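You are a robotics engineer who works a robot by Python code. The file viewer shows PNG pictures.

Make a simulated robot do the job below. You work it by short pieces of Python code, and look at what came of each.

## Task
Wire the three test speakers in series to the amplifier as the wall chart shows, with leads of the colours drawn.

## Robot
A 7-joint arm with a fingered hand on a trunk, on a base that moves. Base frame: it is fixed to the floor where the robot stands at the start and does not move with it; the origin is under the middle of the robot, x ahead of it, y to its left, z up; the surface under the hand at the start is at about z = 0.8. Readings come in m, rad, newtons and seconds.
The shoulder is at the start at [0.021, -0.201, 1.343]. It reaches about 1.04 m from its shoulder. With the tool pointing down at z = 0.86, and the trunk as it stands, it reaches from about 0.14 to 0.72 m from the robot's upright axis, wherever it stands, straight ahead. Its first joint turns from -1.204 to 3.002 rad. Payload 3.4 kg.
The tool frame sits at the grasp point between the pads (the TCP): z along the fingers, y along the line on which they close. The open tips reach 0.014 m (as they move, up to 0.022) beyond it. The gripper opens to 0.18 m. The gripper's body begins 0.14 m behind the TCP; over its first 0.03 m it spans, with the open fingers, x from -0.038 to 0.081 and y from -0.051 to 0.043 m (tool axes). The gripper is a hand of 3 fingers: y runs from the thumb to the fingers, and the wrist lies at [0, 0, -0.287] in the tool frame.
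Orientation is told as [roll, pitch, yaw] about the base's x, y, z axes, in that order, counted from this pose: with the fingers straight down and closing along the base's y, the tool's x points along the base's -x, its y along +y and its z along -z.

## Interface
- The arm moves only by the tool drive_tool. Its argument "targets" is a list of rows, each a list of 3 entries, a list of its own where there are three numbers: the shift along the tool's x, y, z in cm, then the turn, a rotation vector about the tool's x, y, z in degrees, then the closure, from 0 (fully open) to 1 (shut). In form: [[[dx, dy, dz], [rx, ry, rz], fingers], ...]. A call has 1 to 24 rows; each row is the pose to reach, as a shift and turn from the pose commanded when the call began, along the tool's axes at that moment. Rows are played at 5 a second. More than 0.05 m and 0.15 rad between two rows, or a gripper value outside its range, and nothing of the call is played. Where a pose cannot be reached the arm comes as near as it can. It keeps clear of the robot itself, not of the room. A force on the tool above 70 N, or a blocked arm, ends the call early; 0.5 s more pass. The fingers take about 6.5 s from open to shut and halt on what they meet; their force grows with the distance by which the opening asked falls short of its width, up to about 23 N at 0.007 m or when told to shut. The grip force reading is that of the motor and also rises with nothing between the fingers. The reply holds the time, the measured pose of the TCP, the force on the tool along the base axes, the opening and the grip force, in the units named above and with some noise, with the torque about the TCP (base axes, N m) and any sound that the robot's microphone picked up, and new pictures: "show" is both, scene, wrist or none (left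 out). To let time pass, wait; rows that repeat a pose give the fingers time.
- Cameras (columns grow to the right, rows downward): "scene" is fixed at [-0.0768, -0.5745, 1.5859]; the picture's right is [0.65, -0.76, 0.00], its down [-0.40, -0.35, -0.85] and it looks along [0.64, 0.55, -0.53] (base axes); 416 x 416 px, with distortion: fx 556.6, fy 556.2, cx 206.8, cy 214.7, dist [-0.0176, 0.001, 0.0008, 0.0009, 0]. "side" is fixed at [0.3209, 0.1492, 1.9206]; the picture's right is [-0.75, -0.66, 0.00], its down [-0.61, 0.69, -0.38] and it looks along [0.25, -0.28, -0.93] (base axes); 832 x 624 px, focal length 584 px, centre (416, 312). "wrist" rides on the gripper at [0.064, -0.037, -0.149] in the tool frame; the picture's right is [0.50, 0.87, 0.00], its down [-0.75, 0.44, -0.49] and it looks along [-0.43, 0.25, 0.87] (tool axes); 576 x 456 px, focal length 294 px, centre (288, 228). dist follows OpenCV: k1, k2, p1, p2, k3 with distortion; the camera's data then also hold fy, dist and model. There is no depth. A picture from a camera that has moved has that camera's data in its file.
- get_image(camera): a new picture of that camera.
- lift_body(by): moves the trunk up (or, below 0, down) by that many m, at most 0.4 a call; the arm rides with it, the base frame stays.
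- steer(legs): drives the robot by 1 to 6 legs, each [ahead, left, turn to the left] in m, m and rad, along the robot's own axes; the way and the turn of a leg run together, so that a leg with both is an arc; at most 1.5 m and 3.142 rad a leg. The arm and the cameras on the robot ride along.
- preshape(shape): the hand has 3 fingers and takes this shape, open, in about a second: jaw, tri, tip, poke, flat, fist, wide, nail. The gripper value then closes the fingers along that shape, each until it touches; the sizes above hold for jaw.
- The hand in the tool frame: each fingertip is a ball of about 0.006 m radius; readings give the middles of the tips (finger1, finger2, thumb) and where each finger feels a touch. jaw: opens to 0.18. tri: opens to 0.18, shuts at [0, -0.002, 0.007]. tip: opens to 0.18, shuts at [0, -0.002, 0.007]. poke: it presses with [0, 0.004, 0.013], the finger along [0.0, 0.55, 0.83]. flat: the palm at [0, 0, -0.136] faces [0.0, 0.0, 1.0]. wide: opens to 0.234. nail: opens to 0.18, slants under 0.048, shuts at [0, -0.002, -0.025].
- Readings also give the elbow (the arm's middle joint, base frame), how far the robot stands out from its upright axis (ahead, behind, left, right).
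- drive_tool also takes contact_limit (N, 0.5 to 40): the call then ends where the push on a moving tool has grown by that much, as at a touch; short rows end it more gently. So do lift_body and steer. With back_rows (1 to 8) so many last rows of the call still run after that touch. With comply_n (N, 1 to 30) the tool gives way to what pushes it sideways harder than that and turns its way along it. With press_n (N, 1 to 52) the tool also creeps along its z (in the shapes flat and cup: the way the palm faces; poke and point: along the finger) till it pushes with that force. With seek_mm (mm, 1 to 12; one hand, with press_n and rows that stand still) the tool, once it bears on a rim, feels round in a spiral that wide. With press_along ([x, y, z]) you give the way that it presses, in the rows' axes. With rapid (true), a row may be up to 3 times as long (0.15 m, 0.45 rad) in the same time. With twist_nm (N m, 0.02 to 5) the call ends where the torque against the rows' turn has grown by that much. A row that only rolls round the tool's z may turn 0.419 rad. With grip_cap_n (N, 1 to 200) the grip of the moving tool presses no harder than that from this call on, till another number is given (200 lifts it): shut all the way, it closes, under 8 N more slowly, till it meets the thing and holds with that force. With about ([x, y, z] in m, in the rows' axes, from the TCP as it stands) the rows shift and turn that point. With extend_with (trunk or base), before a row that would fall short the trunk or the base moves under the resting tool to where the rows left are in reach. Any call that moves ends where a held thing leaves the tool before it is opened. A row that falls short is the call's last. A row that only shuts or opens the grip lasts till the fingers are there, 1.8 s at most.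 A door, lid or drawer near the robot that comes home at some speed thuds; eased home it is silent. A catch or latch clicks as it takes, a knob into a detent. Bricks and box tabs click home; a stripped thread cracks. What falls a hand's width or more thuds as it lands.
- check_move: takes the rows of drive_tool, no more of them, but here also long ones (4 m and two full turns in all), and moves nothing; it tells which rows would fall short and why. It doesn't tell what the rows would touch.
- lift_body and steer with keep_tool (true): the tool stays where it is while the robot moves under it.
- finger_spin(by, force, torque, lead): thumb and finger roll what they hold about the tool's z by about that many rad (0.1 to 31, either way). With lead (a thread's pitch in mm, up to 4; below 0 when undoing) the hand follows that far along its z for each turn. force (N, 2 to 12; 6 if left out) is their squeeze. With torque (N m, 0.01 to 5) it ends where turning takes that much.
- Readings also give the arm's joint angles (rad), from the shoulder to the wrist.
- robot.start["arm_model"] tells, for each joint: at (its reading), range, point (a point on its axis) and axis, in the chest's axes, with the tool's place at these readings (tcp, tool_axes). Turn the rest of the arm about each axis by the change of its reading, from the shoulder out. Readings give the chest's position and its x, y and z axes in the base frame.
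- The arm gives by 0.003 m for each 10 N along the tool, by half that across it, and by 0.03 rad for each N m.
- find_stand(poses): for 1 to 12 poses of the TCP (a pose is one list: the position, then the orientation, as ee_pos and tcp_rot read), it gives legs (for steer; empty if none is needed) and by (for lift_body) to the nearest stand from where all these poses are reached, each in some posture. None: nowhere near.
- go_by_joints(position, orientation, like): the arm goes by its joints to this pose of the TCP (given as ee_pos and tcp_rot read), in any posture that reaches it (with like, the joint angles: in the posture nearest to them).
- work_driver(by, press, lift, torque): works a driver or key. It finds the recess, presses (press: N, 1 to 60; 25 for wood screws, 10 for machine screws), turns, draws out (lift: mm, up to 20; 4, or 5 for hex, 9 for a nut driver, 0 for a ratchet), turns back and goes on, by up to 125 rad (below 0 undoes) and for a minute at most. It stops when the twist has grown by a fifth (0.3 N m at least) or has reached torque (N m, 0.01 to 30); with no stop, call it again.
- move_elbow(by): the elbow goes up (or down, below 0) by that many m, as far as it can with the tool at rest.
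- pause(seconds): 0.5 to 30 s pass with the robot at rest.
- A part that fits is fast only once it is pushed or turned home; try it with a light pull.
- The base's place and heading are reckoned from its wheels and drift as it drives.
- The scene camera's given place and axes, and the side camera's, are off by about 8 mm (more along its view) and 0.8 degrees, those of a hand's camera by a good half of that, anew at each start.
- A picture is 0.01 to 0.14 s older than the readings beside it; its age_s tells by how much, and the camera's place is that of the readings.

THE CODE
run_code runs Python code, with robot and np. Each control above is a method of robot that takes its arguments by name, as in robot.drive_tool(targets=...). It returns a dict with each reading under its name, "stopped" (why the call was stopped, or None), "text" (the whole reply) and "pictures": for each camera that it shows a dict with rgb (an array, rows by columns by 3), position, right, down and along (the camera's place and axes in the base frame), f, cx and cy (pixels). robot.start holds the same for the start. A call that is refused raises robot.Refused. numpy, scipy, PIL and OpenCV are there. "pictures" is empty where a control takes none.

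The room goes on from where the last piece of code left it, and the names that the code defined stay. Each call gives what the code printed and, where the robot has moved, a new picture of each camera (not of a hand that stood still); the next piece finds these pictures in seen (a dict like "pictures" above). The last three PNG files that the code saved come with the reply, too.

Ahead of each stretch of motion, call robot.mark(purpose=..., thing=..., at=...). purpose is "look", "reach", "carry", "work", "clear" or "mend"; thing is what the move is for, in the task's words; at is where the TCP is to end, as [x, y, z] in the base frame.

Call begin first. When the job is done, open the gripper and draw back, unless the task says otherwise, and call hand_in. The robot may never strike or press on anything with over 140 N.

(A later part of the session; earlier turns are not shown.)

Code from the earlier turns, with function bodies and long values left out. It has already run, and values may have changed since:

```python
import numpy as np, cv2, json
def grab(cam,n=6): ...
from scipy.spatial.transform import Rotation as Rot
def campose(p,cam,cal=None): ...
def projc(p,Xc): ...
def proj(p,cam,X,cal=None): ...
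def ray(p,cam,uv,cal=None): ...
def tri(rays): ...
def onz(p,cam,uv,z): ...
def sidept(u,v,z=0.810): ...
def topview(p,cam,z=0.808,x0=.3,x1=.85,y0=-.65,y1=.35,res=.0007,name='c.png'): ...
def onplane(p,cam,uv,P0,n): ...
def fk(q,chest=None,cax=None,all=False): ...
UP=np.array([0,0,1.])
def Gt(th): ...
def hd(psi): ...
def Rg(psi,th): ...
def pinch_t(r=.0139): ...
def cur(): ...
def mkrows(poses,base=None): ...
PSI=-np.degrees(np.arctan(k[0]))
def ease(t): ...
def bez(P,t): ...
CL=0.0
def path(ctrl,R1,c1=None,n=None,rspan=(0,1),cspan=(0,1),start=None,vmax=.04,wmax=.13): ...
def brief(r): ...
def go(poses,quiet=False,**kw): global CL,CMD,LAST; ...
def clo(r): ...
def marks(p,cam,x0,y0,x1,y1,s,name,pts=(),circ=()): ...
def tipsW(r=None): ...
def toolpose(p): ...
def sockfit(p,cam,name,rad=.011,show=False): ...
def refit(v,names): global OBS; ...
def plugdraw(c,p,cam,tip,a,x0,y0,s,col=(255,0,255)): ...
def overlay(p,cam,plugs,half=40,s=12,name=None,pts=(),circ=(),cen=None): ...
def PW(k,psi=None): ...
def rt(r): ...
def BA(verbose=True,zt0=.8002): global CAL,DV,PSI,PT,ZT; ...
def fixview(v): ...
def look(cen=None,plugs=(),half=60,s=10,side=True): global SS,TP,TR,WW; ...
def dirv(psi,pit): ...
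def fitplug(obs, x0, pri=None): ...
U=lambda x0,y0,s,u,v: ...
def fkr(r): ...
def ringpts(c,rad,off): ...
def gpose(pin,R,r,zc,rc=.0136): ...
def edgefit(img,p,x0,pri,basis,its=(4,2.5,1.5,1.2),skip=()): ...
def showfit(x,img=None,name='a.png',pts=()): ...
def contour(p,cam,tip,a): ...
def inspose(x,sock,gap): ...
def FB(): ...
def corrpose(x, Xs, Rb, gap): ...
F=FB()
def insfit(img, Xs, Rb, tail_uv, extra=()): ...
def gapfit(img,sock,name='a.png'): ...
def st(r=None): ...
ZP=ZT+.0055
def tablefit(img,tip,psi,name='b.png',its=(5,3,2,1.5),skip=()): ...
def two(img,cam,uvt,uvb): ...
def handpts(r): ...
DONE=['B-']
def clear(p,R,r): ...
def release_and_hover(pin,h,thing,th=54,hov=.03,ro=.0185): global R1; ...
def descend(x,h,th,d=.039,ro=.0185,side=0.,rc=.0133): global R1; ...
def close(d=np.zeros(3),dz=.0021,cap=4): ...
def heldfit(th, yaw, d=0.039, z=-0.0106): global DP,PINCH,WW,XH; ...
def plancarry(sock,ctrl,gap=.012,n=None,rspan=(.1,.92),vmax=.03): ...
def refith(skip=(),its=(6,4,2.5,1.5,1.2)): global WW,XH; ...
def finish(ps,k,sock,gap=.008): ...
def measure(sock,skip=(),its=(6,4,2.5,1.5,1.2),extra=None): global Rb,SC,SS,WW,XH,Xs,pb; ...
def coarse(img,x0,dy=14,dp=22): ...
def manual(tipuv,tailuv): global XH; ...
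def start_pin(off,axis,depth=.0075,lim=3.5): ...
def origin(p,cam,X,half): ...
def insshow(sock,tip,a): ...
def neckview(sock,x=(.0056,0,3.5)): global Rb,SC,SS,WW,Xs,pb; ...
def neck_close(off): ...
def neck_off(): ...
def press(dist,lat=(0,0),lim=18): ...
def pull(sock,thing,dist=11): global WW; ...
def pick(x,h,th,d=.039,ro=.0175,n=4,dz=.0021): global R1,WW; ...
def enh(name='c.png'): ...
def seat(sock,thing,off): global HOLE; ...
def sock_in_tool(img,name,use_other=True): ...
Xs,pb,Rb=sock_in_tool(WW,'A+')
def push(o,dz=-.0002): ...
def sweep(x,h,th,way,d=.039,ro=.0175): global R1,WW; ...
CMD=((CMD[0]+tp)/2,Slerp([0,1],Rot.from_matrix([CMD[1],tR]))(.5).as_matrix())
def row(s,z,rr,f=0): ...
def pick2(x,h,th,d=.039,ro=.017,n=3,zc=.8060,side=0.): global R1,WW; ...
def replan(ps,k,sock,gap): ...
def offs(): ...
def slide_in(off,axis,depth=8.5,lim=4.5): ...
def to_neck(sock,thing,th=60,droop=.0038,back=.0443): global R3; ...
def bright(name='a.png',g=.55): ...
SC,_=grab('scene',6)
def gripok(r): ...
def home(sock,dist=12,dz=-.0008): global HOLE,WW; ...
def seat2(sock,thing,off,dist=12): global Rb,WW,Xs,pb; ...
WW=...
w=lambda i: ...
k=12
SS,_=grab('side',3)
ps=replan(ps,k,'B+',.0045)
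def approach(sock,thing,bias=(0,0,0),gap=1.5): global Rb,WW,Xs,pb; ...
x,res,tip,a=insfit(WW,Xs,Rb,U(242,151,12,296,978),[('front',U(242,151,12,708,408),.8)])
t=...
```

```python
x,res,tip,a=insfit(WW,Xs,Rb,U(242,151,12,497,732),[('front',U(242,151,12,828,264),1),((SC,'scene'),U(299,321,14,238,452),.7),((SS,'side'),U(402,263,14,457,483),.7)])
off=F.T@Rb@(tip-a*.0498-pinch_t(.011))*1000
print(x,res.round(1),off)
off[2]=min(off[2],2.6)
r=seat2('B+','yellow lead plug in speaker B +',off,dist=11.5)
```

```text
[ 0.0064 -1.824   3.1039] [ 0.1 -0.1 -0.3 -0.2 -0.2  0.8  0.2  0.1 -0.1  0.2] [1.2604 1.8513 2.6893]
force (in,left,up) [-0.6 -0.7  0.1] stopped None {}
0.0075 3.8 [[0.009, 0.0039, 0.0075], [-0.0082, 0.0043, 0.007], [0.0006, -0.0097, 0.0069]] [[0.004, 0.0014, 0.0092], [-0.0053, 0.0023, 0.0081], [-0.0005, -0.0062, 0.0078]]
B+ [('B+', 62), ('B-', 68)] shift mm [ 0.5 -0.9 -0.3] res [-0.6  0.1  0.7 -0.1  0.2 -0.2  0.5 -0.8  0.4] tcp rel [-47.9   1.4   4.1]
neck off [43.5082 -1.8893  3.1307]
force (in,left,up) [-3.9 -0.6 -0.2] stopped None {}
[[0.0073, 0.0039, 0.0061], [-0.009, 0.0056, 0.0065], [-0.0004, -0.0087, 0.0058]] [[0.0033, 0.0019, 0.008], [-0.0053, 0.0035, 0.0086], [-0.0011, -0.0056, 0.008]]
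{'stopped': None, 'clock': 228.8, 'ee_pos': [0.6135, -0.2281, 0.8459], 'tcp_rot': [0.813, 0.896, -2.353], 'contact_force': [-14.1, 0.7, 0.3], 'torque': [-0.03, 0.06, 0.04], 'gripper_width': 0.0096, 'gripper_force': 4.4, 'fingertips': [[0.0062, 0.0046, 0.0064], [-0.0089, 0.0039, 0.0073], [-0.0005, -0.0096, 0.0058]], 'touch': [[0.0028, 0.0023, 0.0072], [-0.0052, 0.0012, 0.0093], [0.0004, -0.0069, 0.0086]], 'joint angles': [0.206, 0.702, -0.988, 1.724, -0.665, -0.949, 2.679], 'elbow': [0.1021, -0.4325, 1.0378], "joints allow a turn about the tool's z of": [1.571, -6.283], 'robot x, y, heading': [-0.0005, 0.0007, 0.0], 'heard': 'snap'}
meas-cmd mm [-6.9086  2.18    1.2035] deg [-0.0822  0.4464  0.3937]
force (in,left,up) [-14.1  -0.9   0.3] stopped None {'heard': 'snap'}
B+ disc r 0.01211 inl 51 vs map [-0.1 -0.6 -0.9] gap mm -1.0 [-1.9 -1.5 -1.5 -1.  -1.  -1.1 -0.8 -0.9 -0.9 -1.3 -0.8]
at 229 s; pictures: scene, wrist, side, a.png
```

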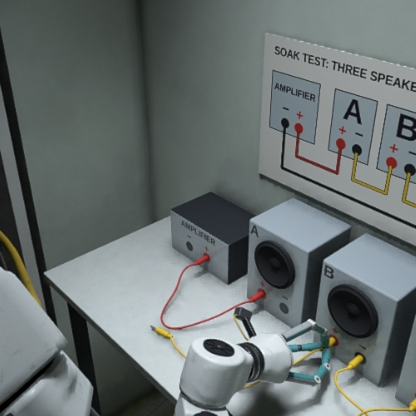

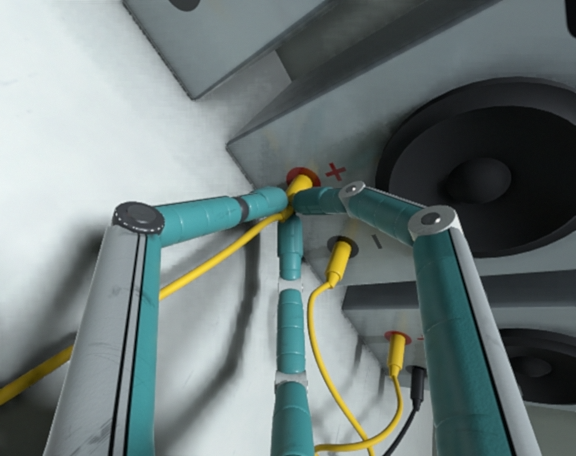

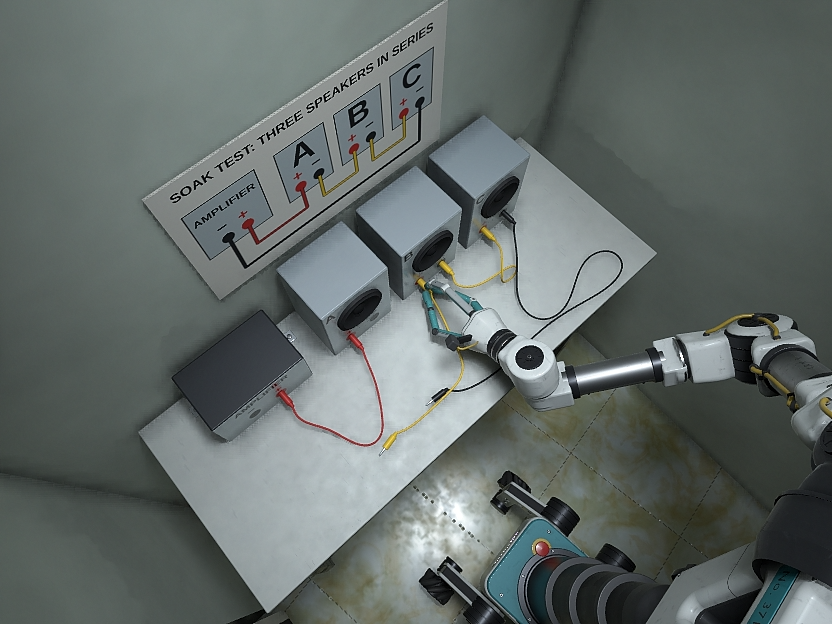

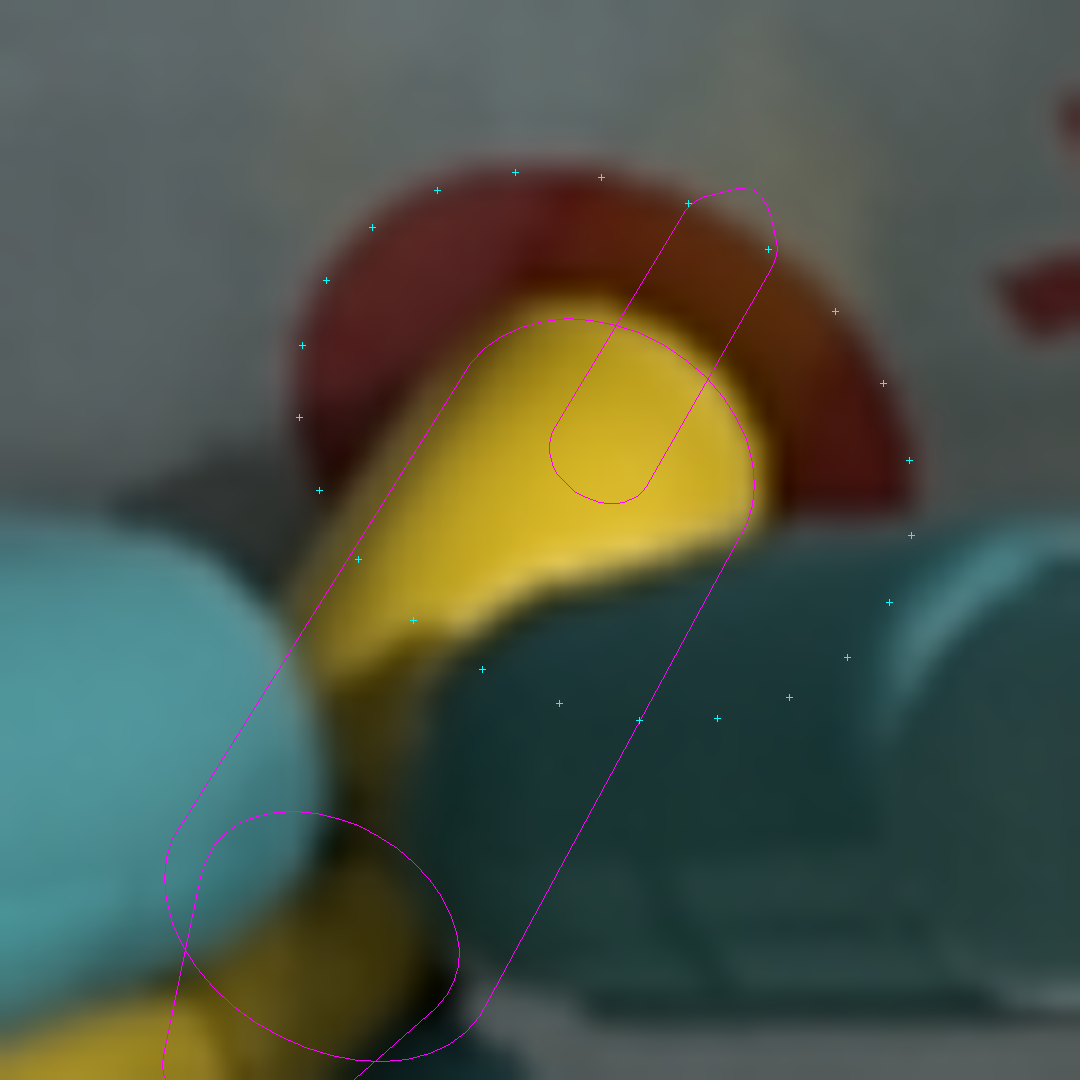

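```python
g=pull('B+','yellow lead plug in speaker B +',dist=11); print(DONE)
SS,_=grab('side',6); SC,_=grab('scene',6)
topview(SS,'side',z=.805,x0=.40,x1=.56,y0=-.16,y1=.10,res=.0002,name='b.png')
```

```text
force (in,left,up) [3.4 0.7 0.7] stopped None {}
[[0.007, 0.004, 0.0066], [-0.0072, 0.0045, 0.0071], [-0.0008, -0.0085, 0.0067]]
B+ disc r 0.01203 inl 54 vs map [ 0.   0.1 -0.4] gap mm -0.9 [-1.1 -0.8 -0.8 -0.9 -0.7 -0.5 -1.  -1.  -1.2 11.1  9.6]
['B-', 'C+', 'A+', 'C-', 'amp+', 'B+']
at 230 s; pictures: scene, wrist, side, c.png, b.png
```

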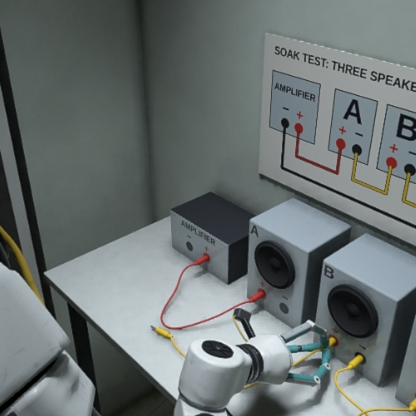

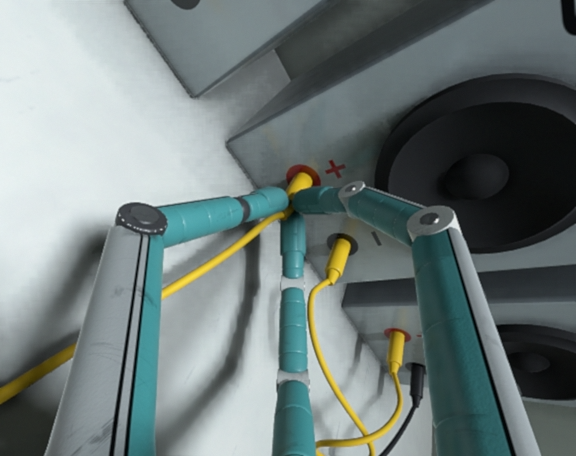

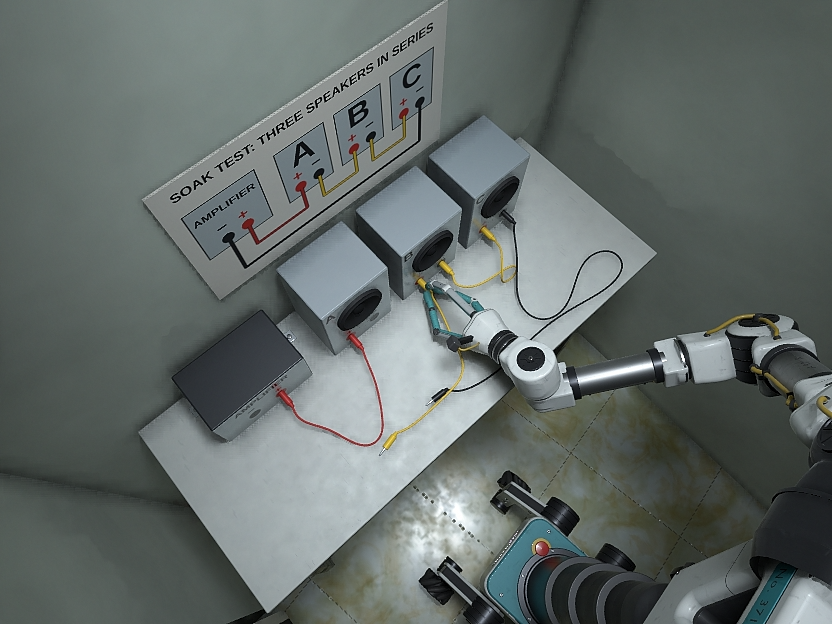

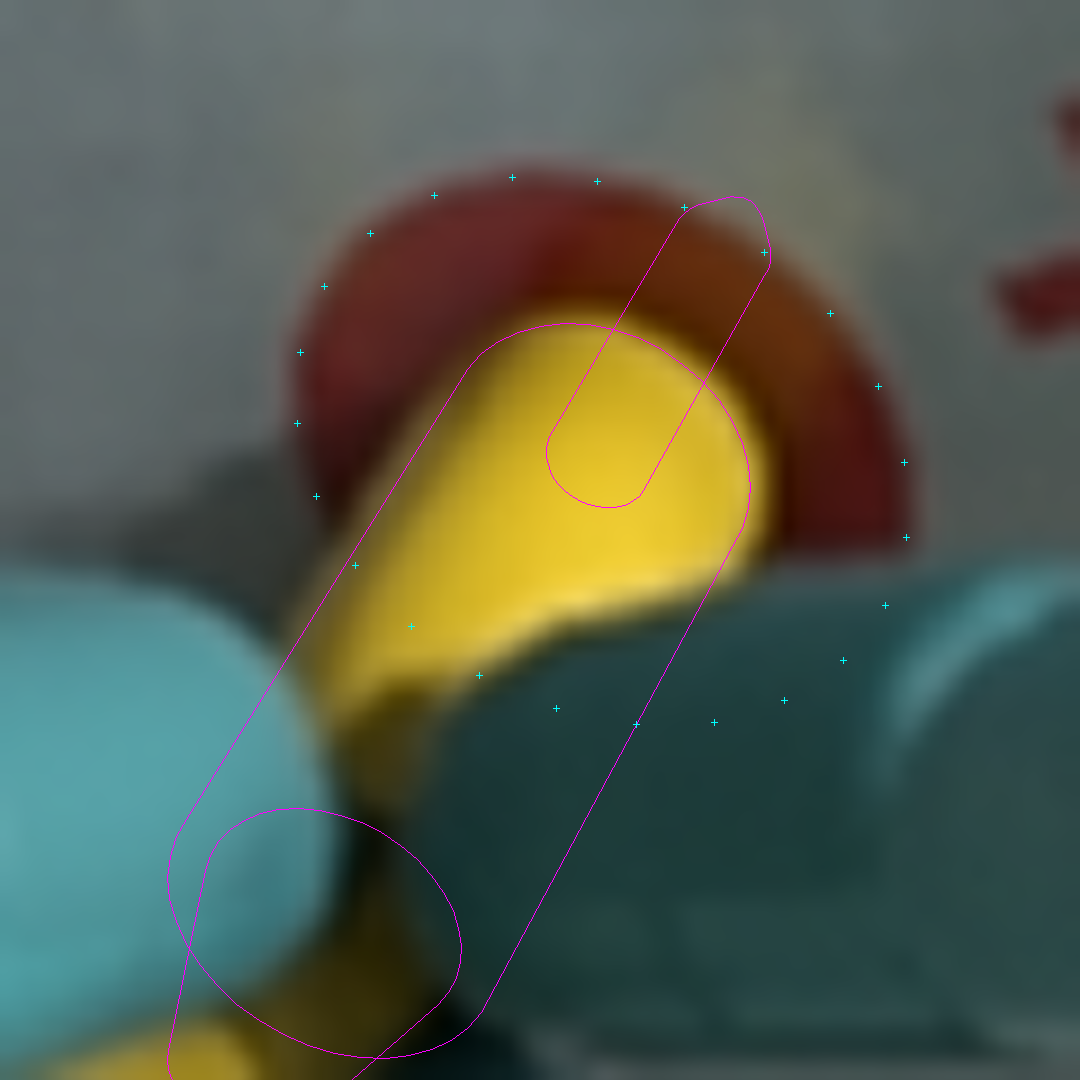

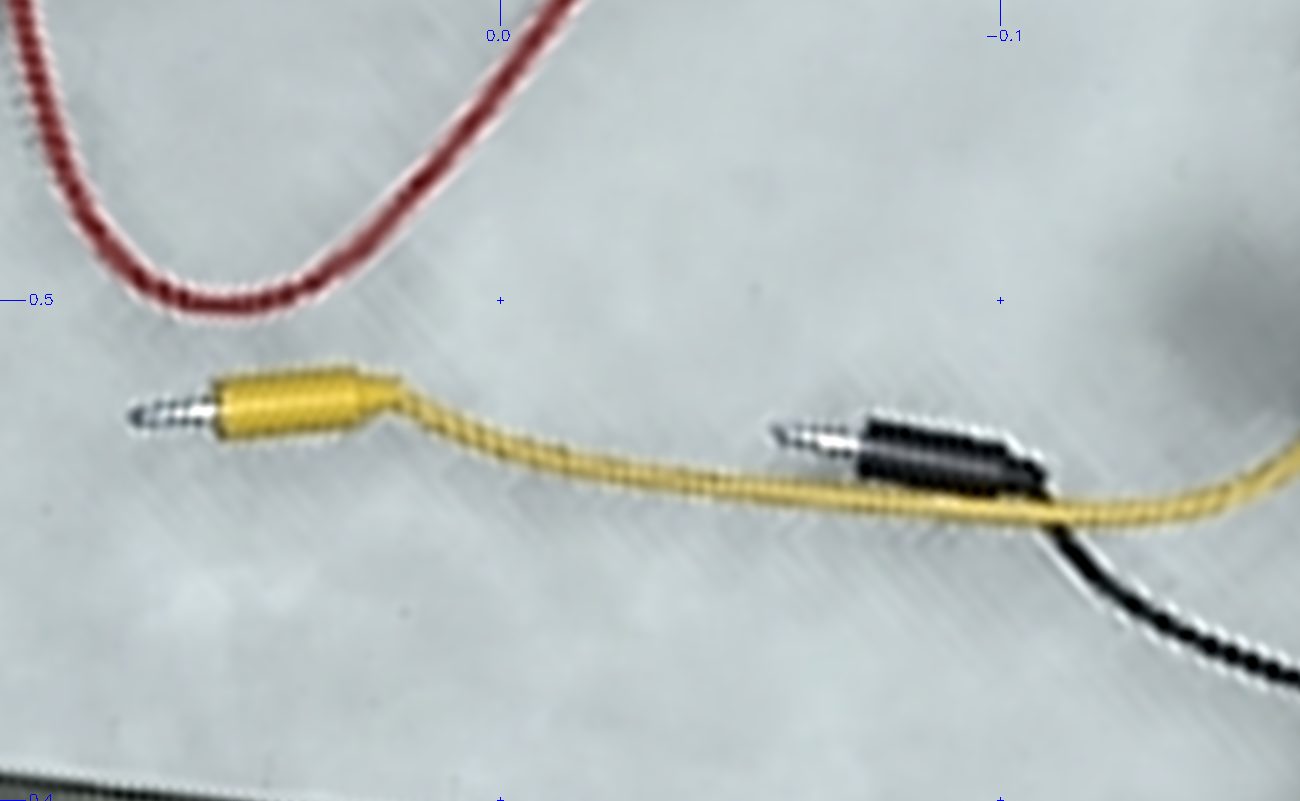

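```python
tip=np.array([.4764,.074,ZP]); psi=95.7; h=94
pin=tip-hd(psi)*.0395+np.cross(UP,hd(h))*.0025; Rk=Rg(h,52); pg=gpose(pin,Rk,.017,.8072,.0133)
p0=CMD[0]-F[:,0]*.008+UP*.006; ph=pg+UP*.011
tst=path([p0-F[:,0]*.03+UP*.07,ph+UP*.06-hd(h)*.01,ph],Rk,CL,n=22,rspan=(.08,.95))
t=robot.check_move(targets=mkrows(tst+[(pg,Rk,CL)]))['text']; print(t)
if t.startswith('every row'):
    r=release_and_hover(pin,h,'last yellow lead plug',th=52,hov=.011,ro=.017)
    WW,_=grab('wrist',4); xa=tablefit(WW,tip,psi,'a.png')
    SS,_=grab('side',4); topview(SS,'side',z=.805,x0=.40,x1=.56,y0=-.16,y1=.10,res=.0002,name='b.png')
```

```text
every row is in reach
fingertips at the last pose, as now bent (base frame): [[0.477, 0.043, 0.821], [0.485, 0.037, 0.812], [0.47, 0.035, 0.811]]
24 rows; least room {'box': 24, 'B-': 35, 'C+': 138, 'A+': 90, 'C-': 196, 'amp+': 164, 'B+': 11}
{'stopped': None, 'clock': 237.1, 'ee_pos': [0.4773, 0.0324, 0.8301], 'tcp_rot': [0.57, 0.75, -0.748], 'contact_force': [-0.4, -0.7, -0.2], 'torque': [0.0, 0.0, 0.03], 'gripper_width': 0.0229, 'gripper_force': 0.0, 'fingertips': [[0.0153, 0.0095, 0.0073], [-0.0143, 0.0082, 0.0068], [0.0, -0.0168, 0.0071]], 'joint angles': [1.321, 0.651, -2.286, 1.553, -0.031, 0.421, 1.988], 'elbow': [0.3255, -0.4169, 1.2412], "joints allow a turn about the tool's z of": [1.396, -5.585], 'robot x, y, heading': [-0.0005, 0.0007, 0.0]}
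meas-cmd mm [-0.6284 -0.7025  0.8923] deg [-0.0208 -0.066  -0.0456]
edges [19, 18, 6, 9, 3] rms px 0.4 pri [-0.  -0.2]
a.png origin 206 125 scale 7
[ 0.4767  0.0738  0.8059 96.1543 -0.0194]
at 237 s; pictures: scene, wrist, side, a.png, b.png
```

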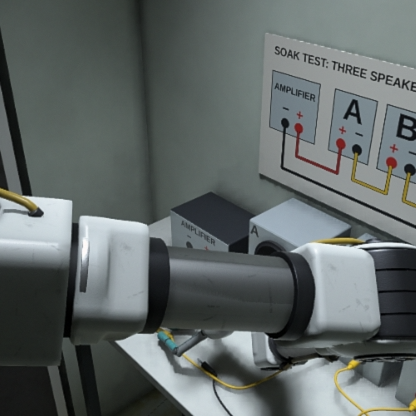

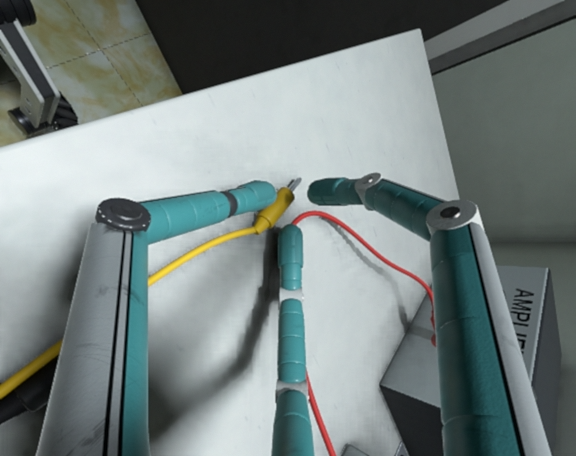

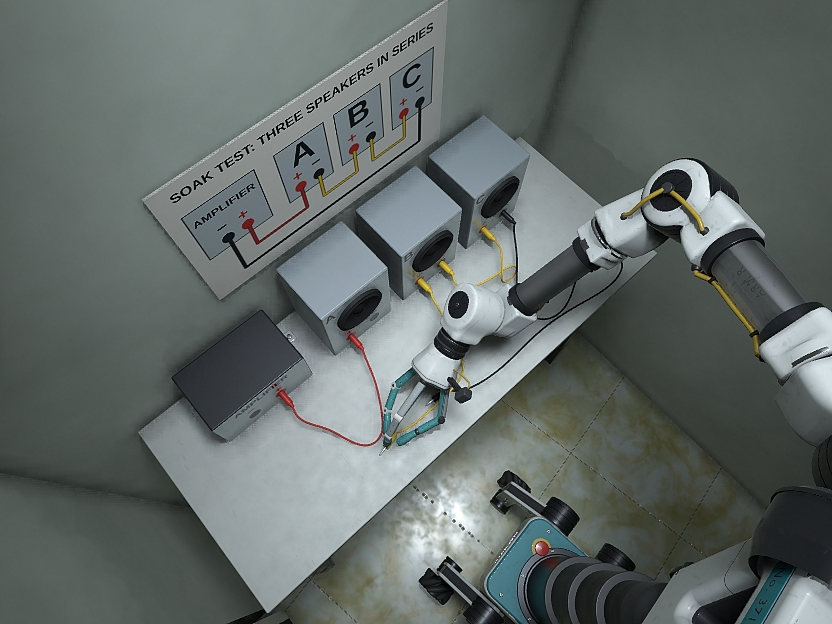

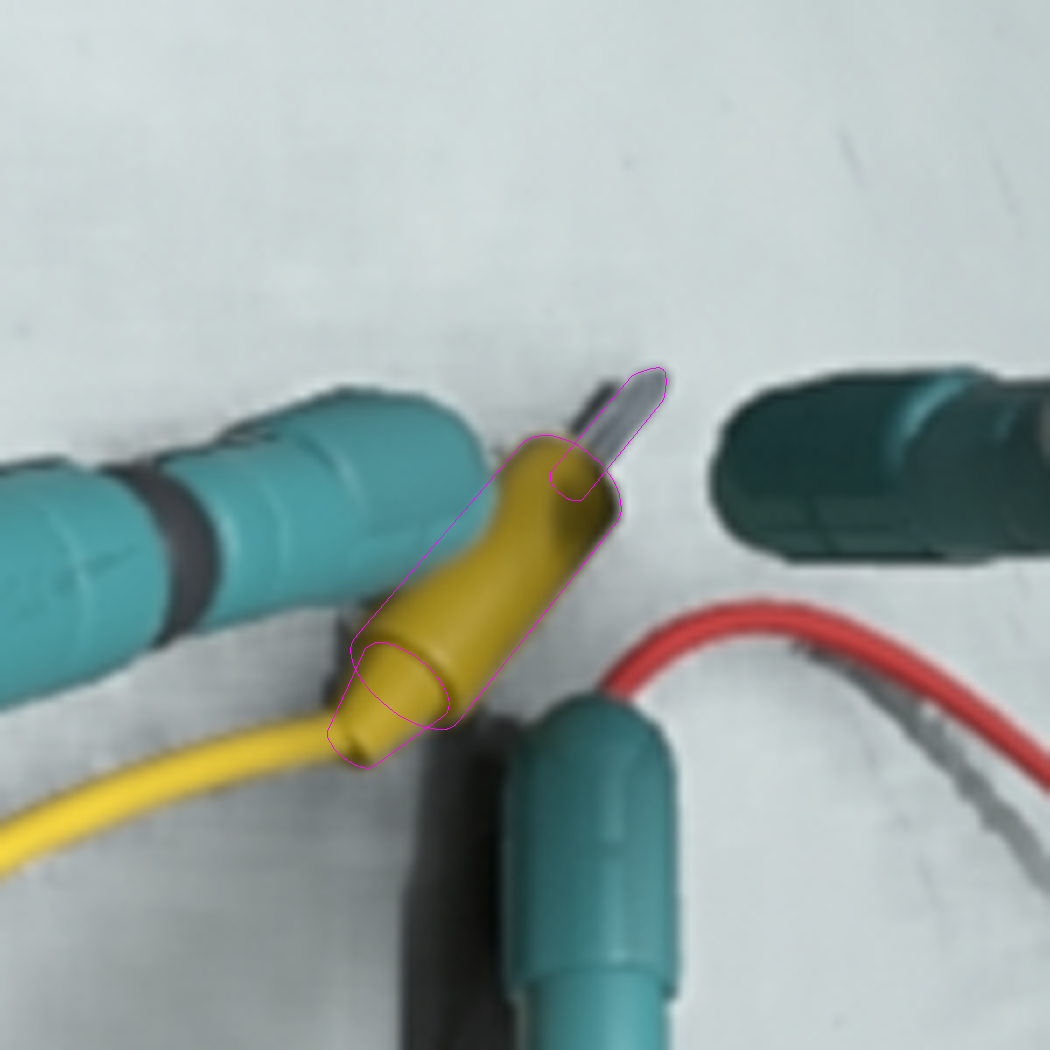

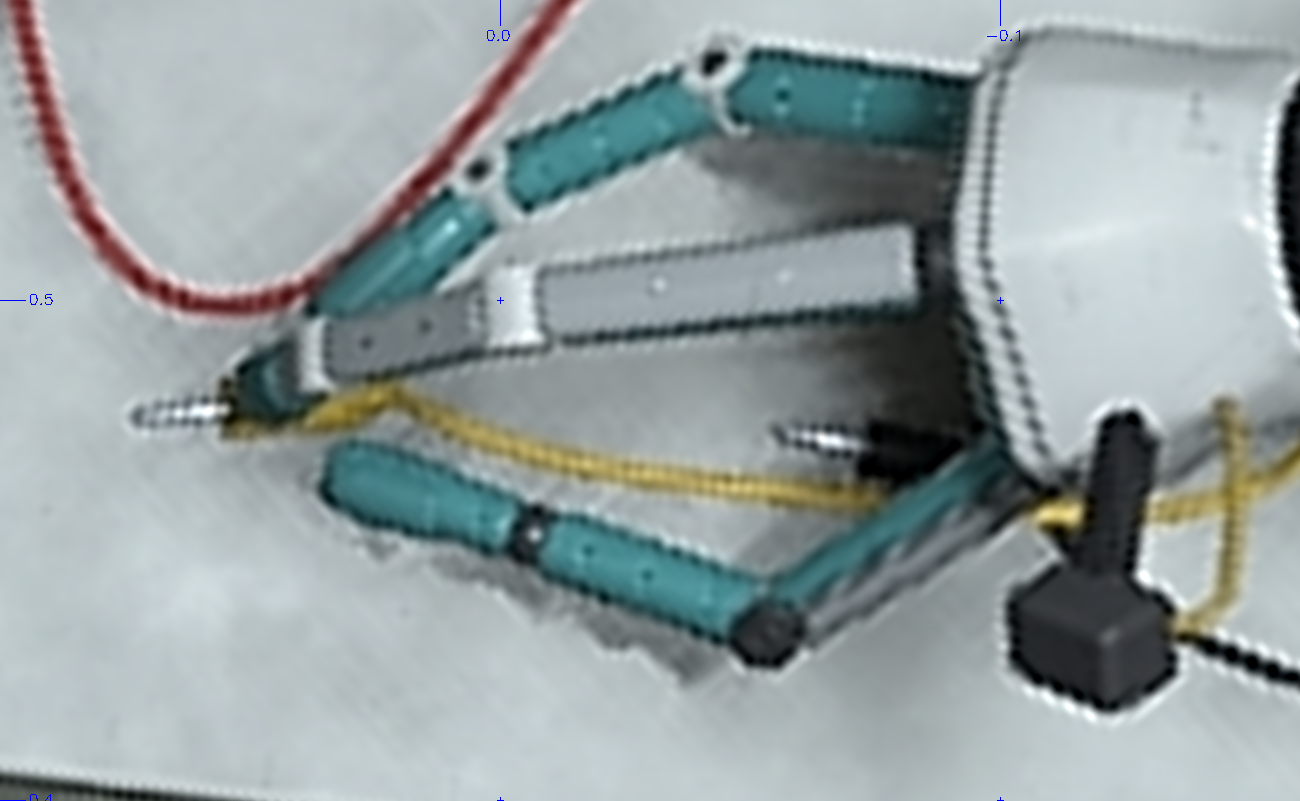

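```python
xa[:2]=[.4766,.0739]
r=pick2(xa,95,52,d=.0385,side=.002)
```

```text
force (in,left,up) [0.4 0.2 1.9] stopped None {}
[[0.0153, 0.0095, 0.0073], [-0.0143, 0.0082, 0.0068], [0.0001, -0.0167, 0.0071]] [None, None, [-0.0042, -0.0185, 0.0132]]
edges [14, 22, 5, 9, 3] rms px 0.59 pri [ 0. -0.]
b.png origin 217 124 scale 7
[ 0.4767  0.0743  0.8059 95.9236 -0.0018]
offset mm [ 0.9618  0.4065 -2.0257]
extra 0.00044999999999999993 dz 0.0017169068582566613
force (in,left,up) [-0.9 -0.5  2.1] stopped None {}
3.2 [[0.0086, 0.0042, 0.0049], [-0.0114, 0.0063, 0.0076], [-0.0001, -0.0114, 0.0068]] [None, [-0.0083, 0.0035, 0.0067], [-0.0022, -0.01, 0.0103]]
edges [16, 5, 4, 5, 1] rms px 0.6 pri [ 0.1 -0. ]
XH [ 0.0404  0.0023 -0.0092  4.9061  1.9919] DP 0.038837200016599634 PINCH [ 0.0018 -0.001  -0.0106]
a.png origin 242 151 scale 12
at 241 s; pictures: scene, wrist, side, b.png, a.png
```

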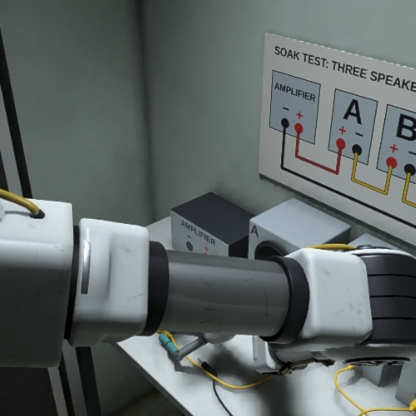

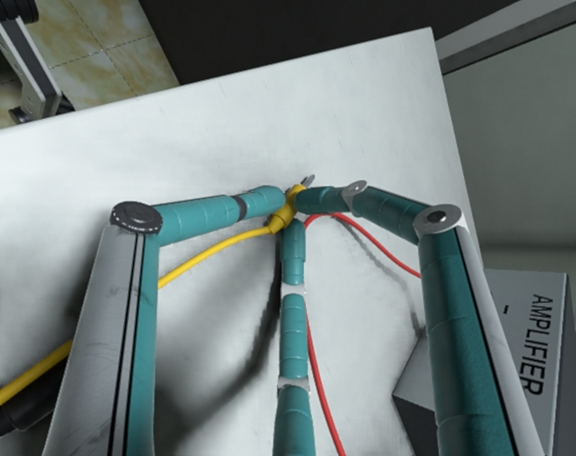

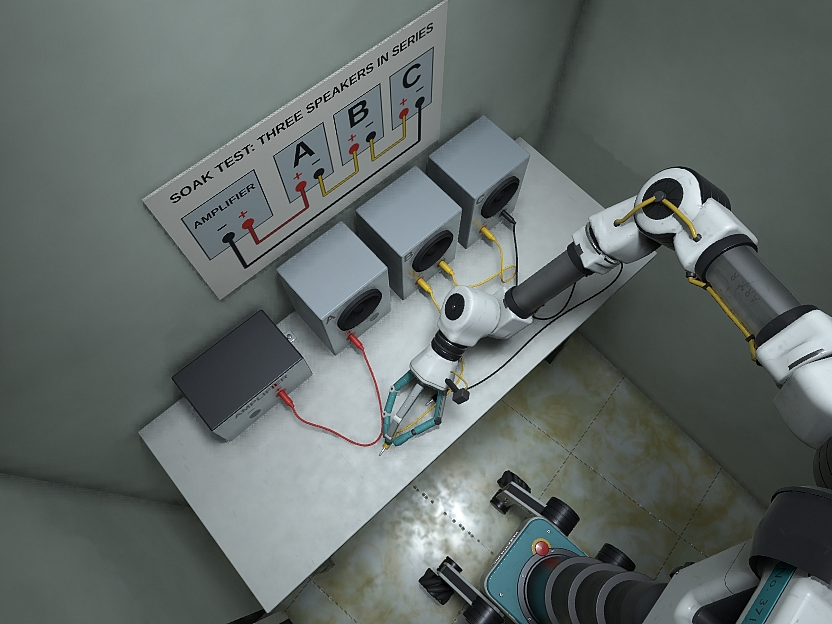

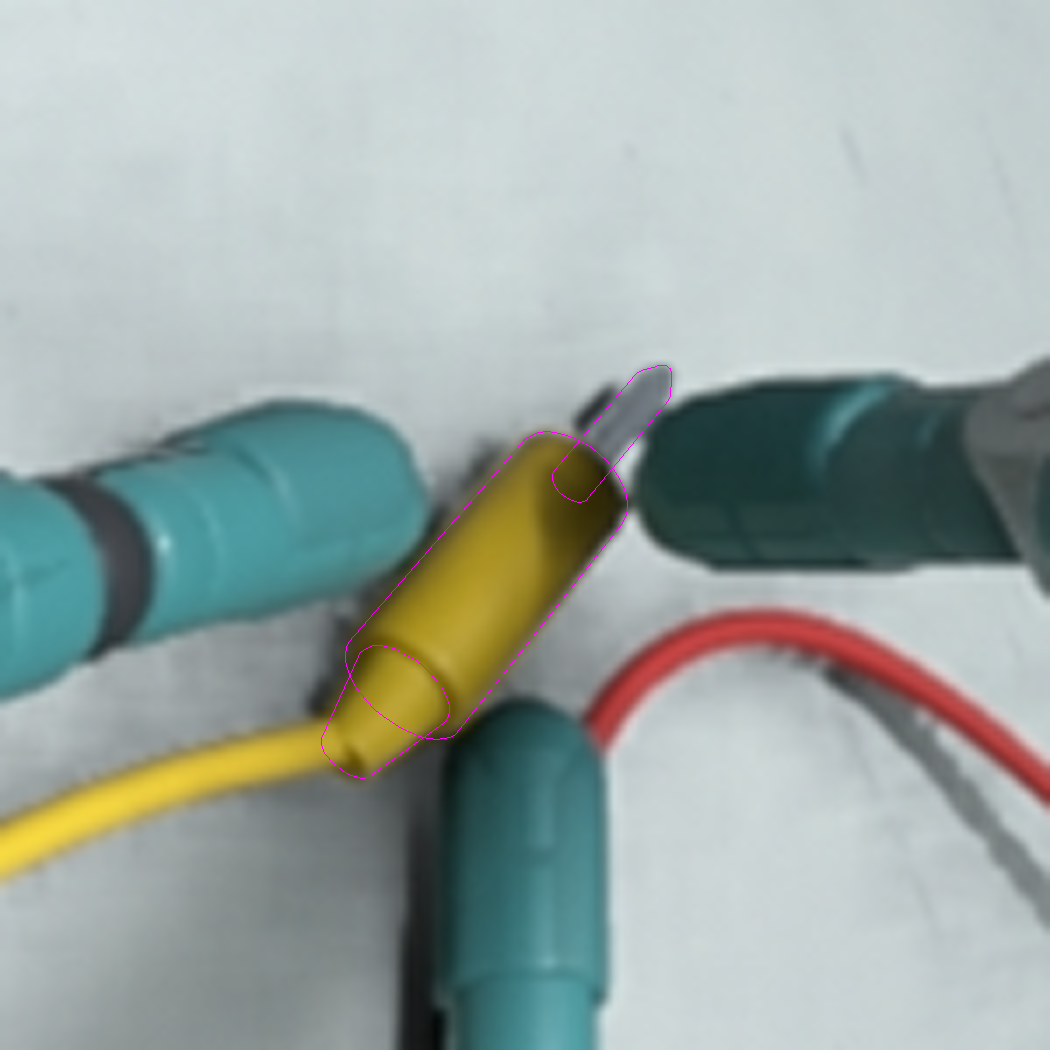

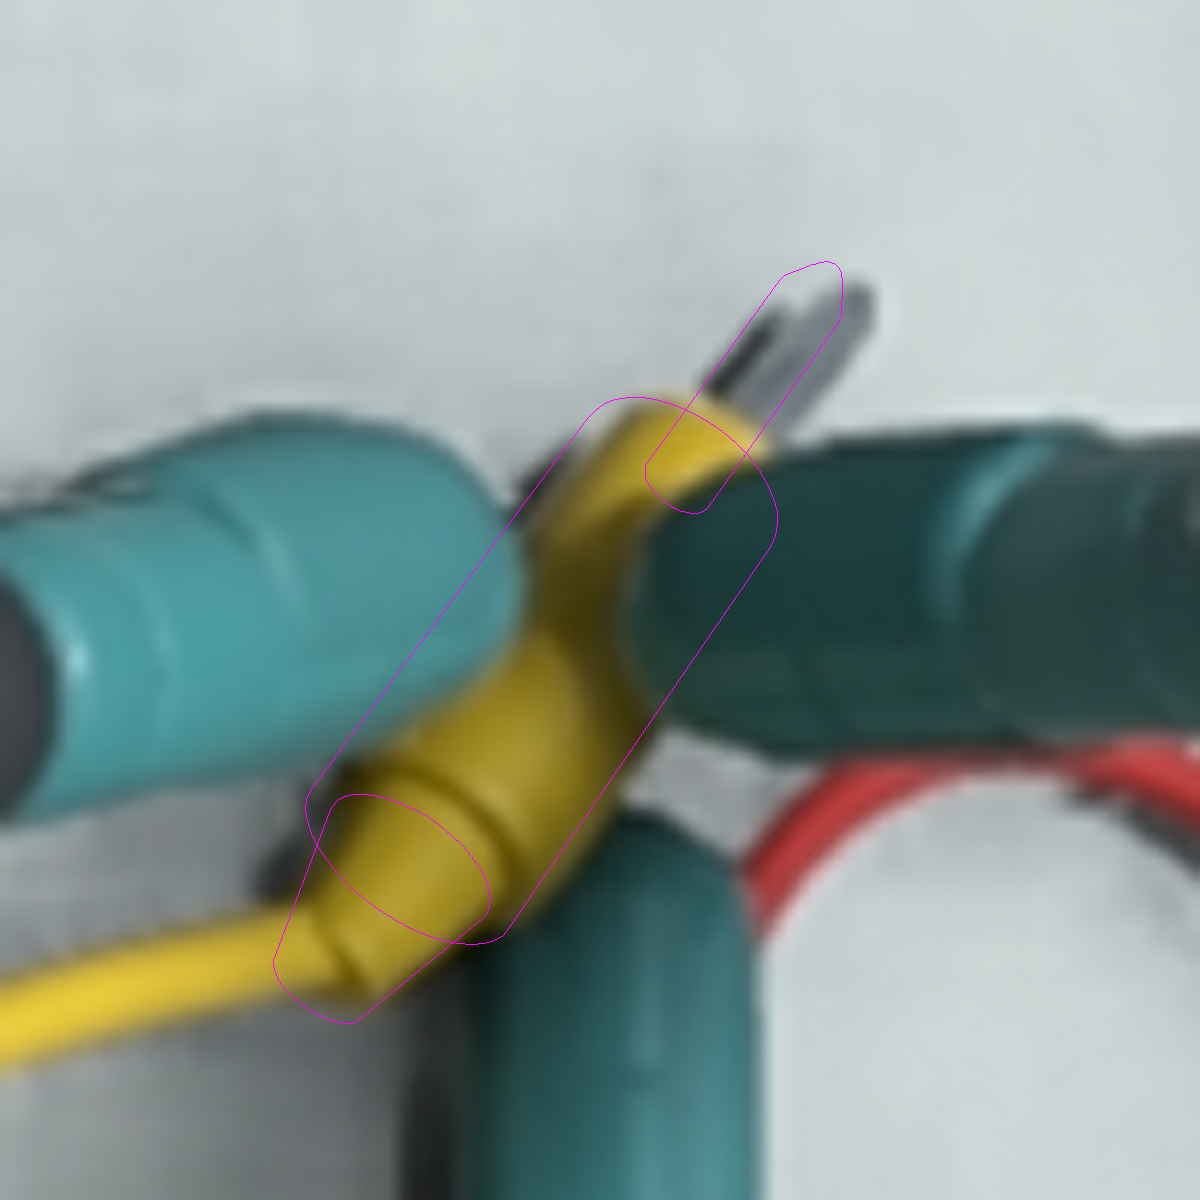

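```python
PINCH=np.array([.0018,-.0012,-.0100]); DP=.0395
manual(U(242,151,12,866,287),U(242,151,12,322,957))
ps=plancarry('A-',[np.array([.50,.01,.94]),np.array([.58,-.08,.96]),np.array([.575,-.135,.905])],gap=.0045,n=26,rspan=(.12,.88))
for p,R,c in ps[::3]: print(p.round(3),end=' ')
print(max(Rot.from_matrix(a[1].T@b[1]).magnitude() for a,b in zip([CMD]+ps[:-1],ps)))
robot.mark(purpose='carry',thing='yellow lead plug to speaker A - socket',at=ps[-1][0].tolist())
k=16
r=go(ps[:k])
if not r['stopped']: refith(its=(4,2.5,1.5,1.2))
SS,_=grab('side',3); topview(SS,'side',name='b.png')
```

```text
manual [ 0.0415  0.0004 -0.0083  1.8493  2.5618] [ 0.   0.   0.1  0.1  0.2  0.4 -0. ]
26 rows; least room {'box': 15, 'B-': 140, 'C+': 220, 'A+': 34, 'C-': 266, 'amp+': 163, 'B+': 83} pin gap 0.0045
[0.48  0.034 0.816] [0.481 0.033 0.835] [0.492 0.02  0.872] [ 0.517 -0.014  0.909] [ 0.549 -0.062  0.92 ] [ 0.573 -0.098  0.901] [ 0.588 -0.109  0.872] [ 0.604 -0.108  0.854] [ 0.616 -0.108  0.849] 0.13670043242836608
{'stopped': None, 'clock': 244.8, 'ee_pos': [0.572, -0.0981, 0.9014], 'tcp_rot': [0.564, 0.747, -2.041], 'contact_force': [0.0, 0.8, 0.2], 'torque': [0.01, -0.01, 0.01], 'gripper_width': 0.013, 'gripper_force': 3.1, 'fingertips': [[0.0072, 0.0037, 0.006], [-0.0114, 0.0063, 0.0076], [-0.0001, -0.0114, 0.0068]], 'touch': [None, [-0.0087, 0.0023, 0.007], [-0.0022, -0.0075, 0.0074]], 'joint angles': [0.969, 0.929, -1.815, 2.075, -0.183, -0.885, 2.621], 'elbow': [0.2253, -0.4902, 1.1919], "joints allow a turn about the tool's z of": [2.269, -6.109], 'robot x, y, heading': [-0.0005, 0.0007, 0.0]}
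meas-cmd mm [-0.9425 -0.1549  0.3953] deg [-0.066  -0.1276 -0.2768]
edges [20, 11, 6, 5, 3] rms px 0.5 pri [0.7 0.4 0.3]
[ 0.042   0.0001 -0.0081  1.4363  2.5811]
a.png origin 242 151 scale 12
at 245 s; pictures: scene, wrist, side, a.png, b.png
```

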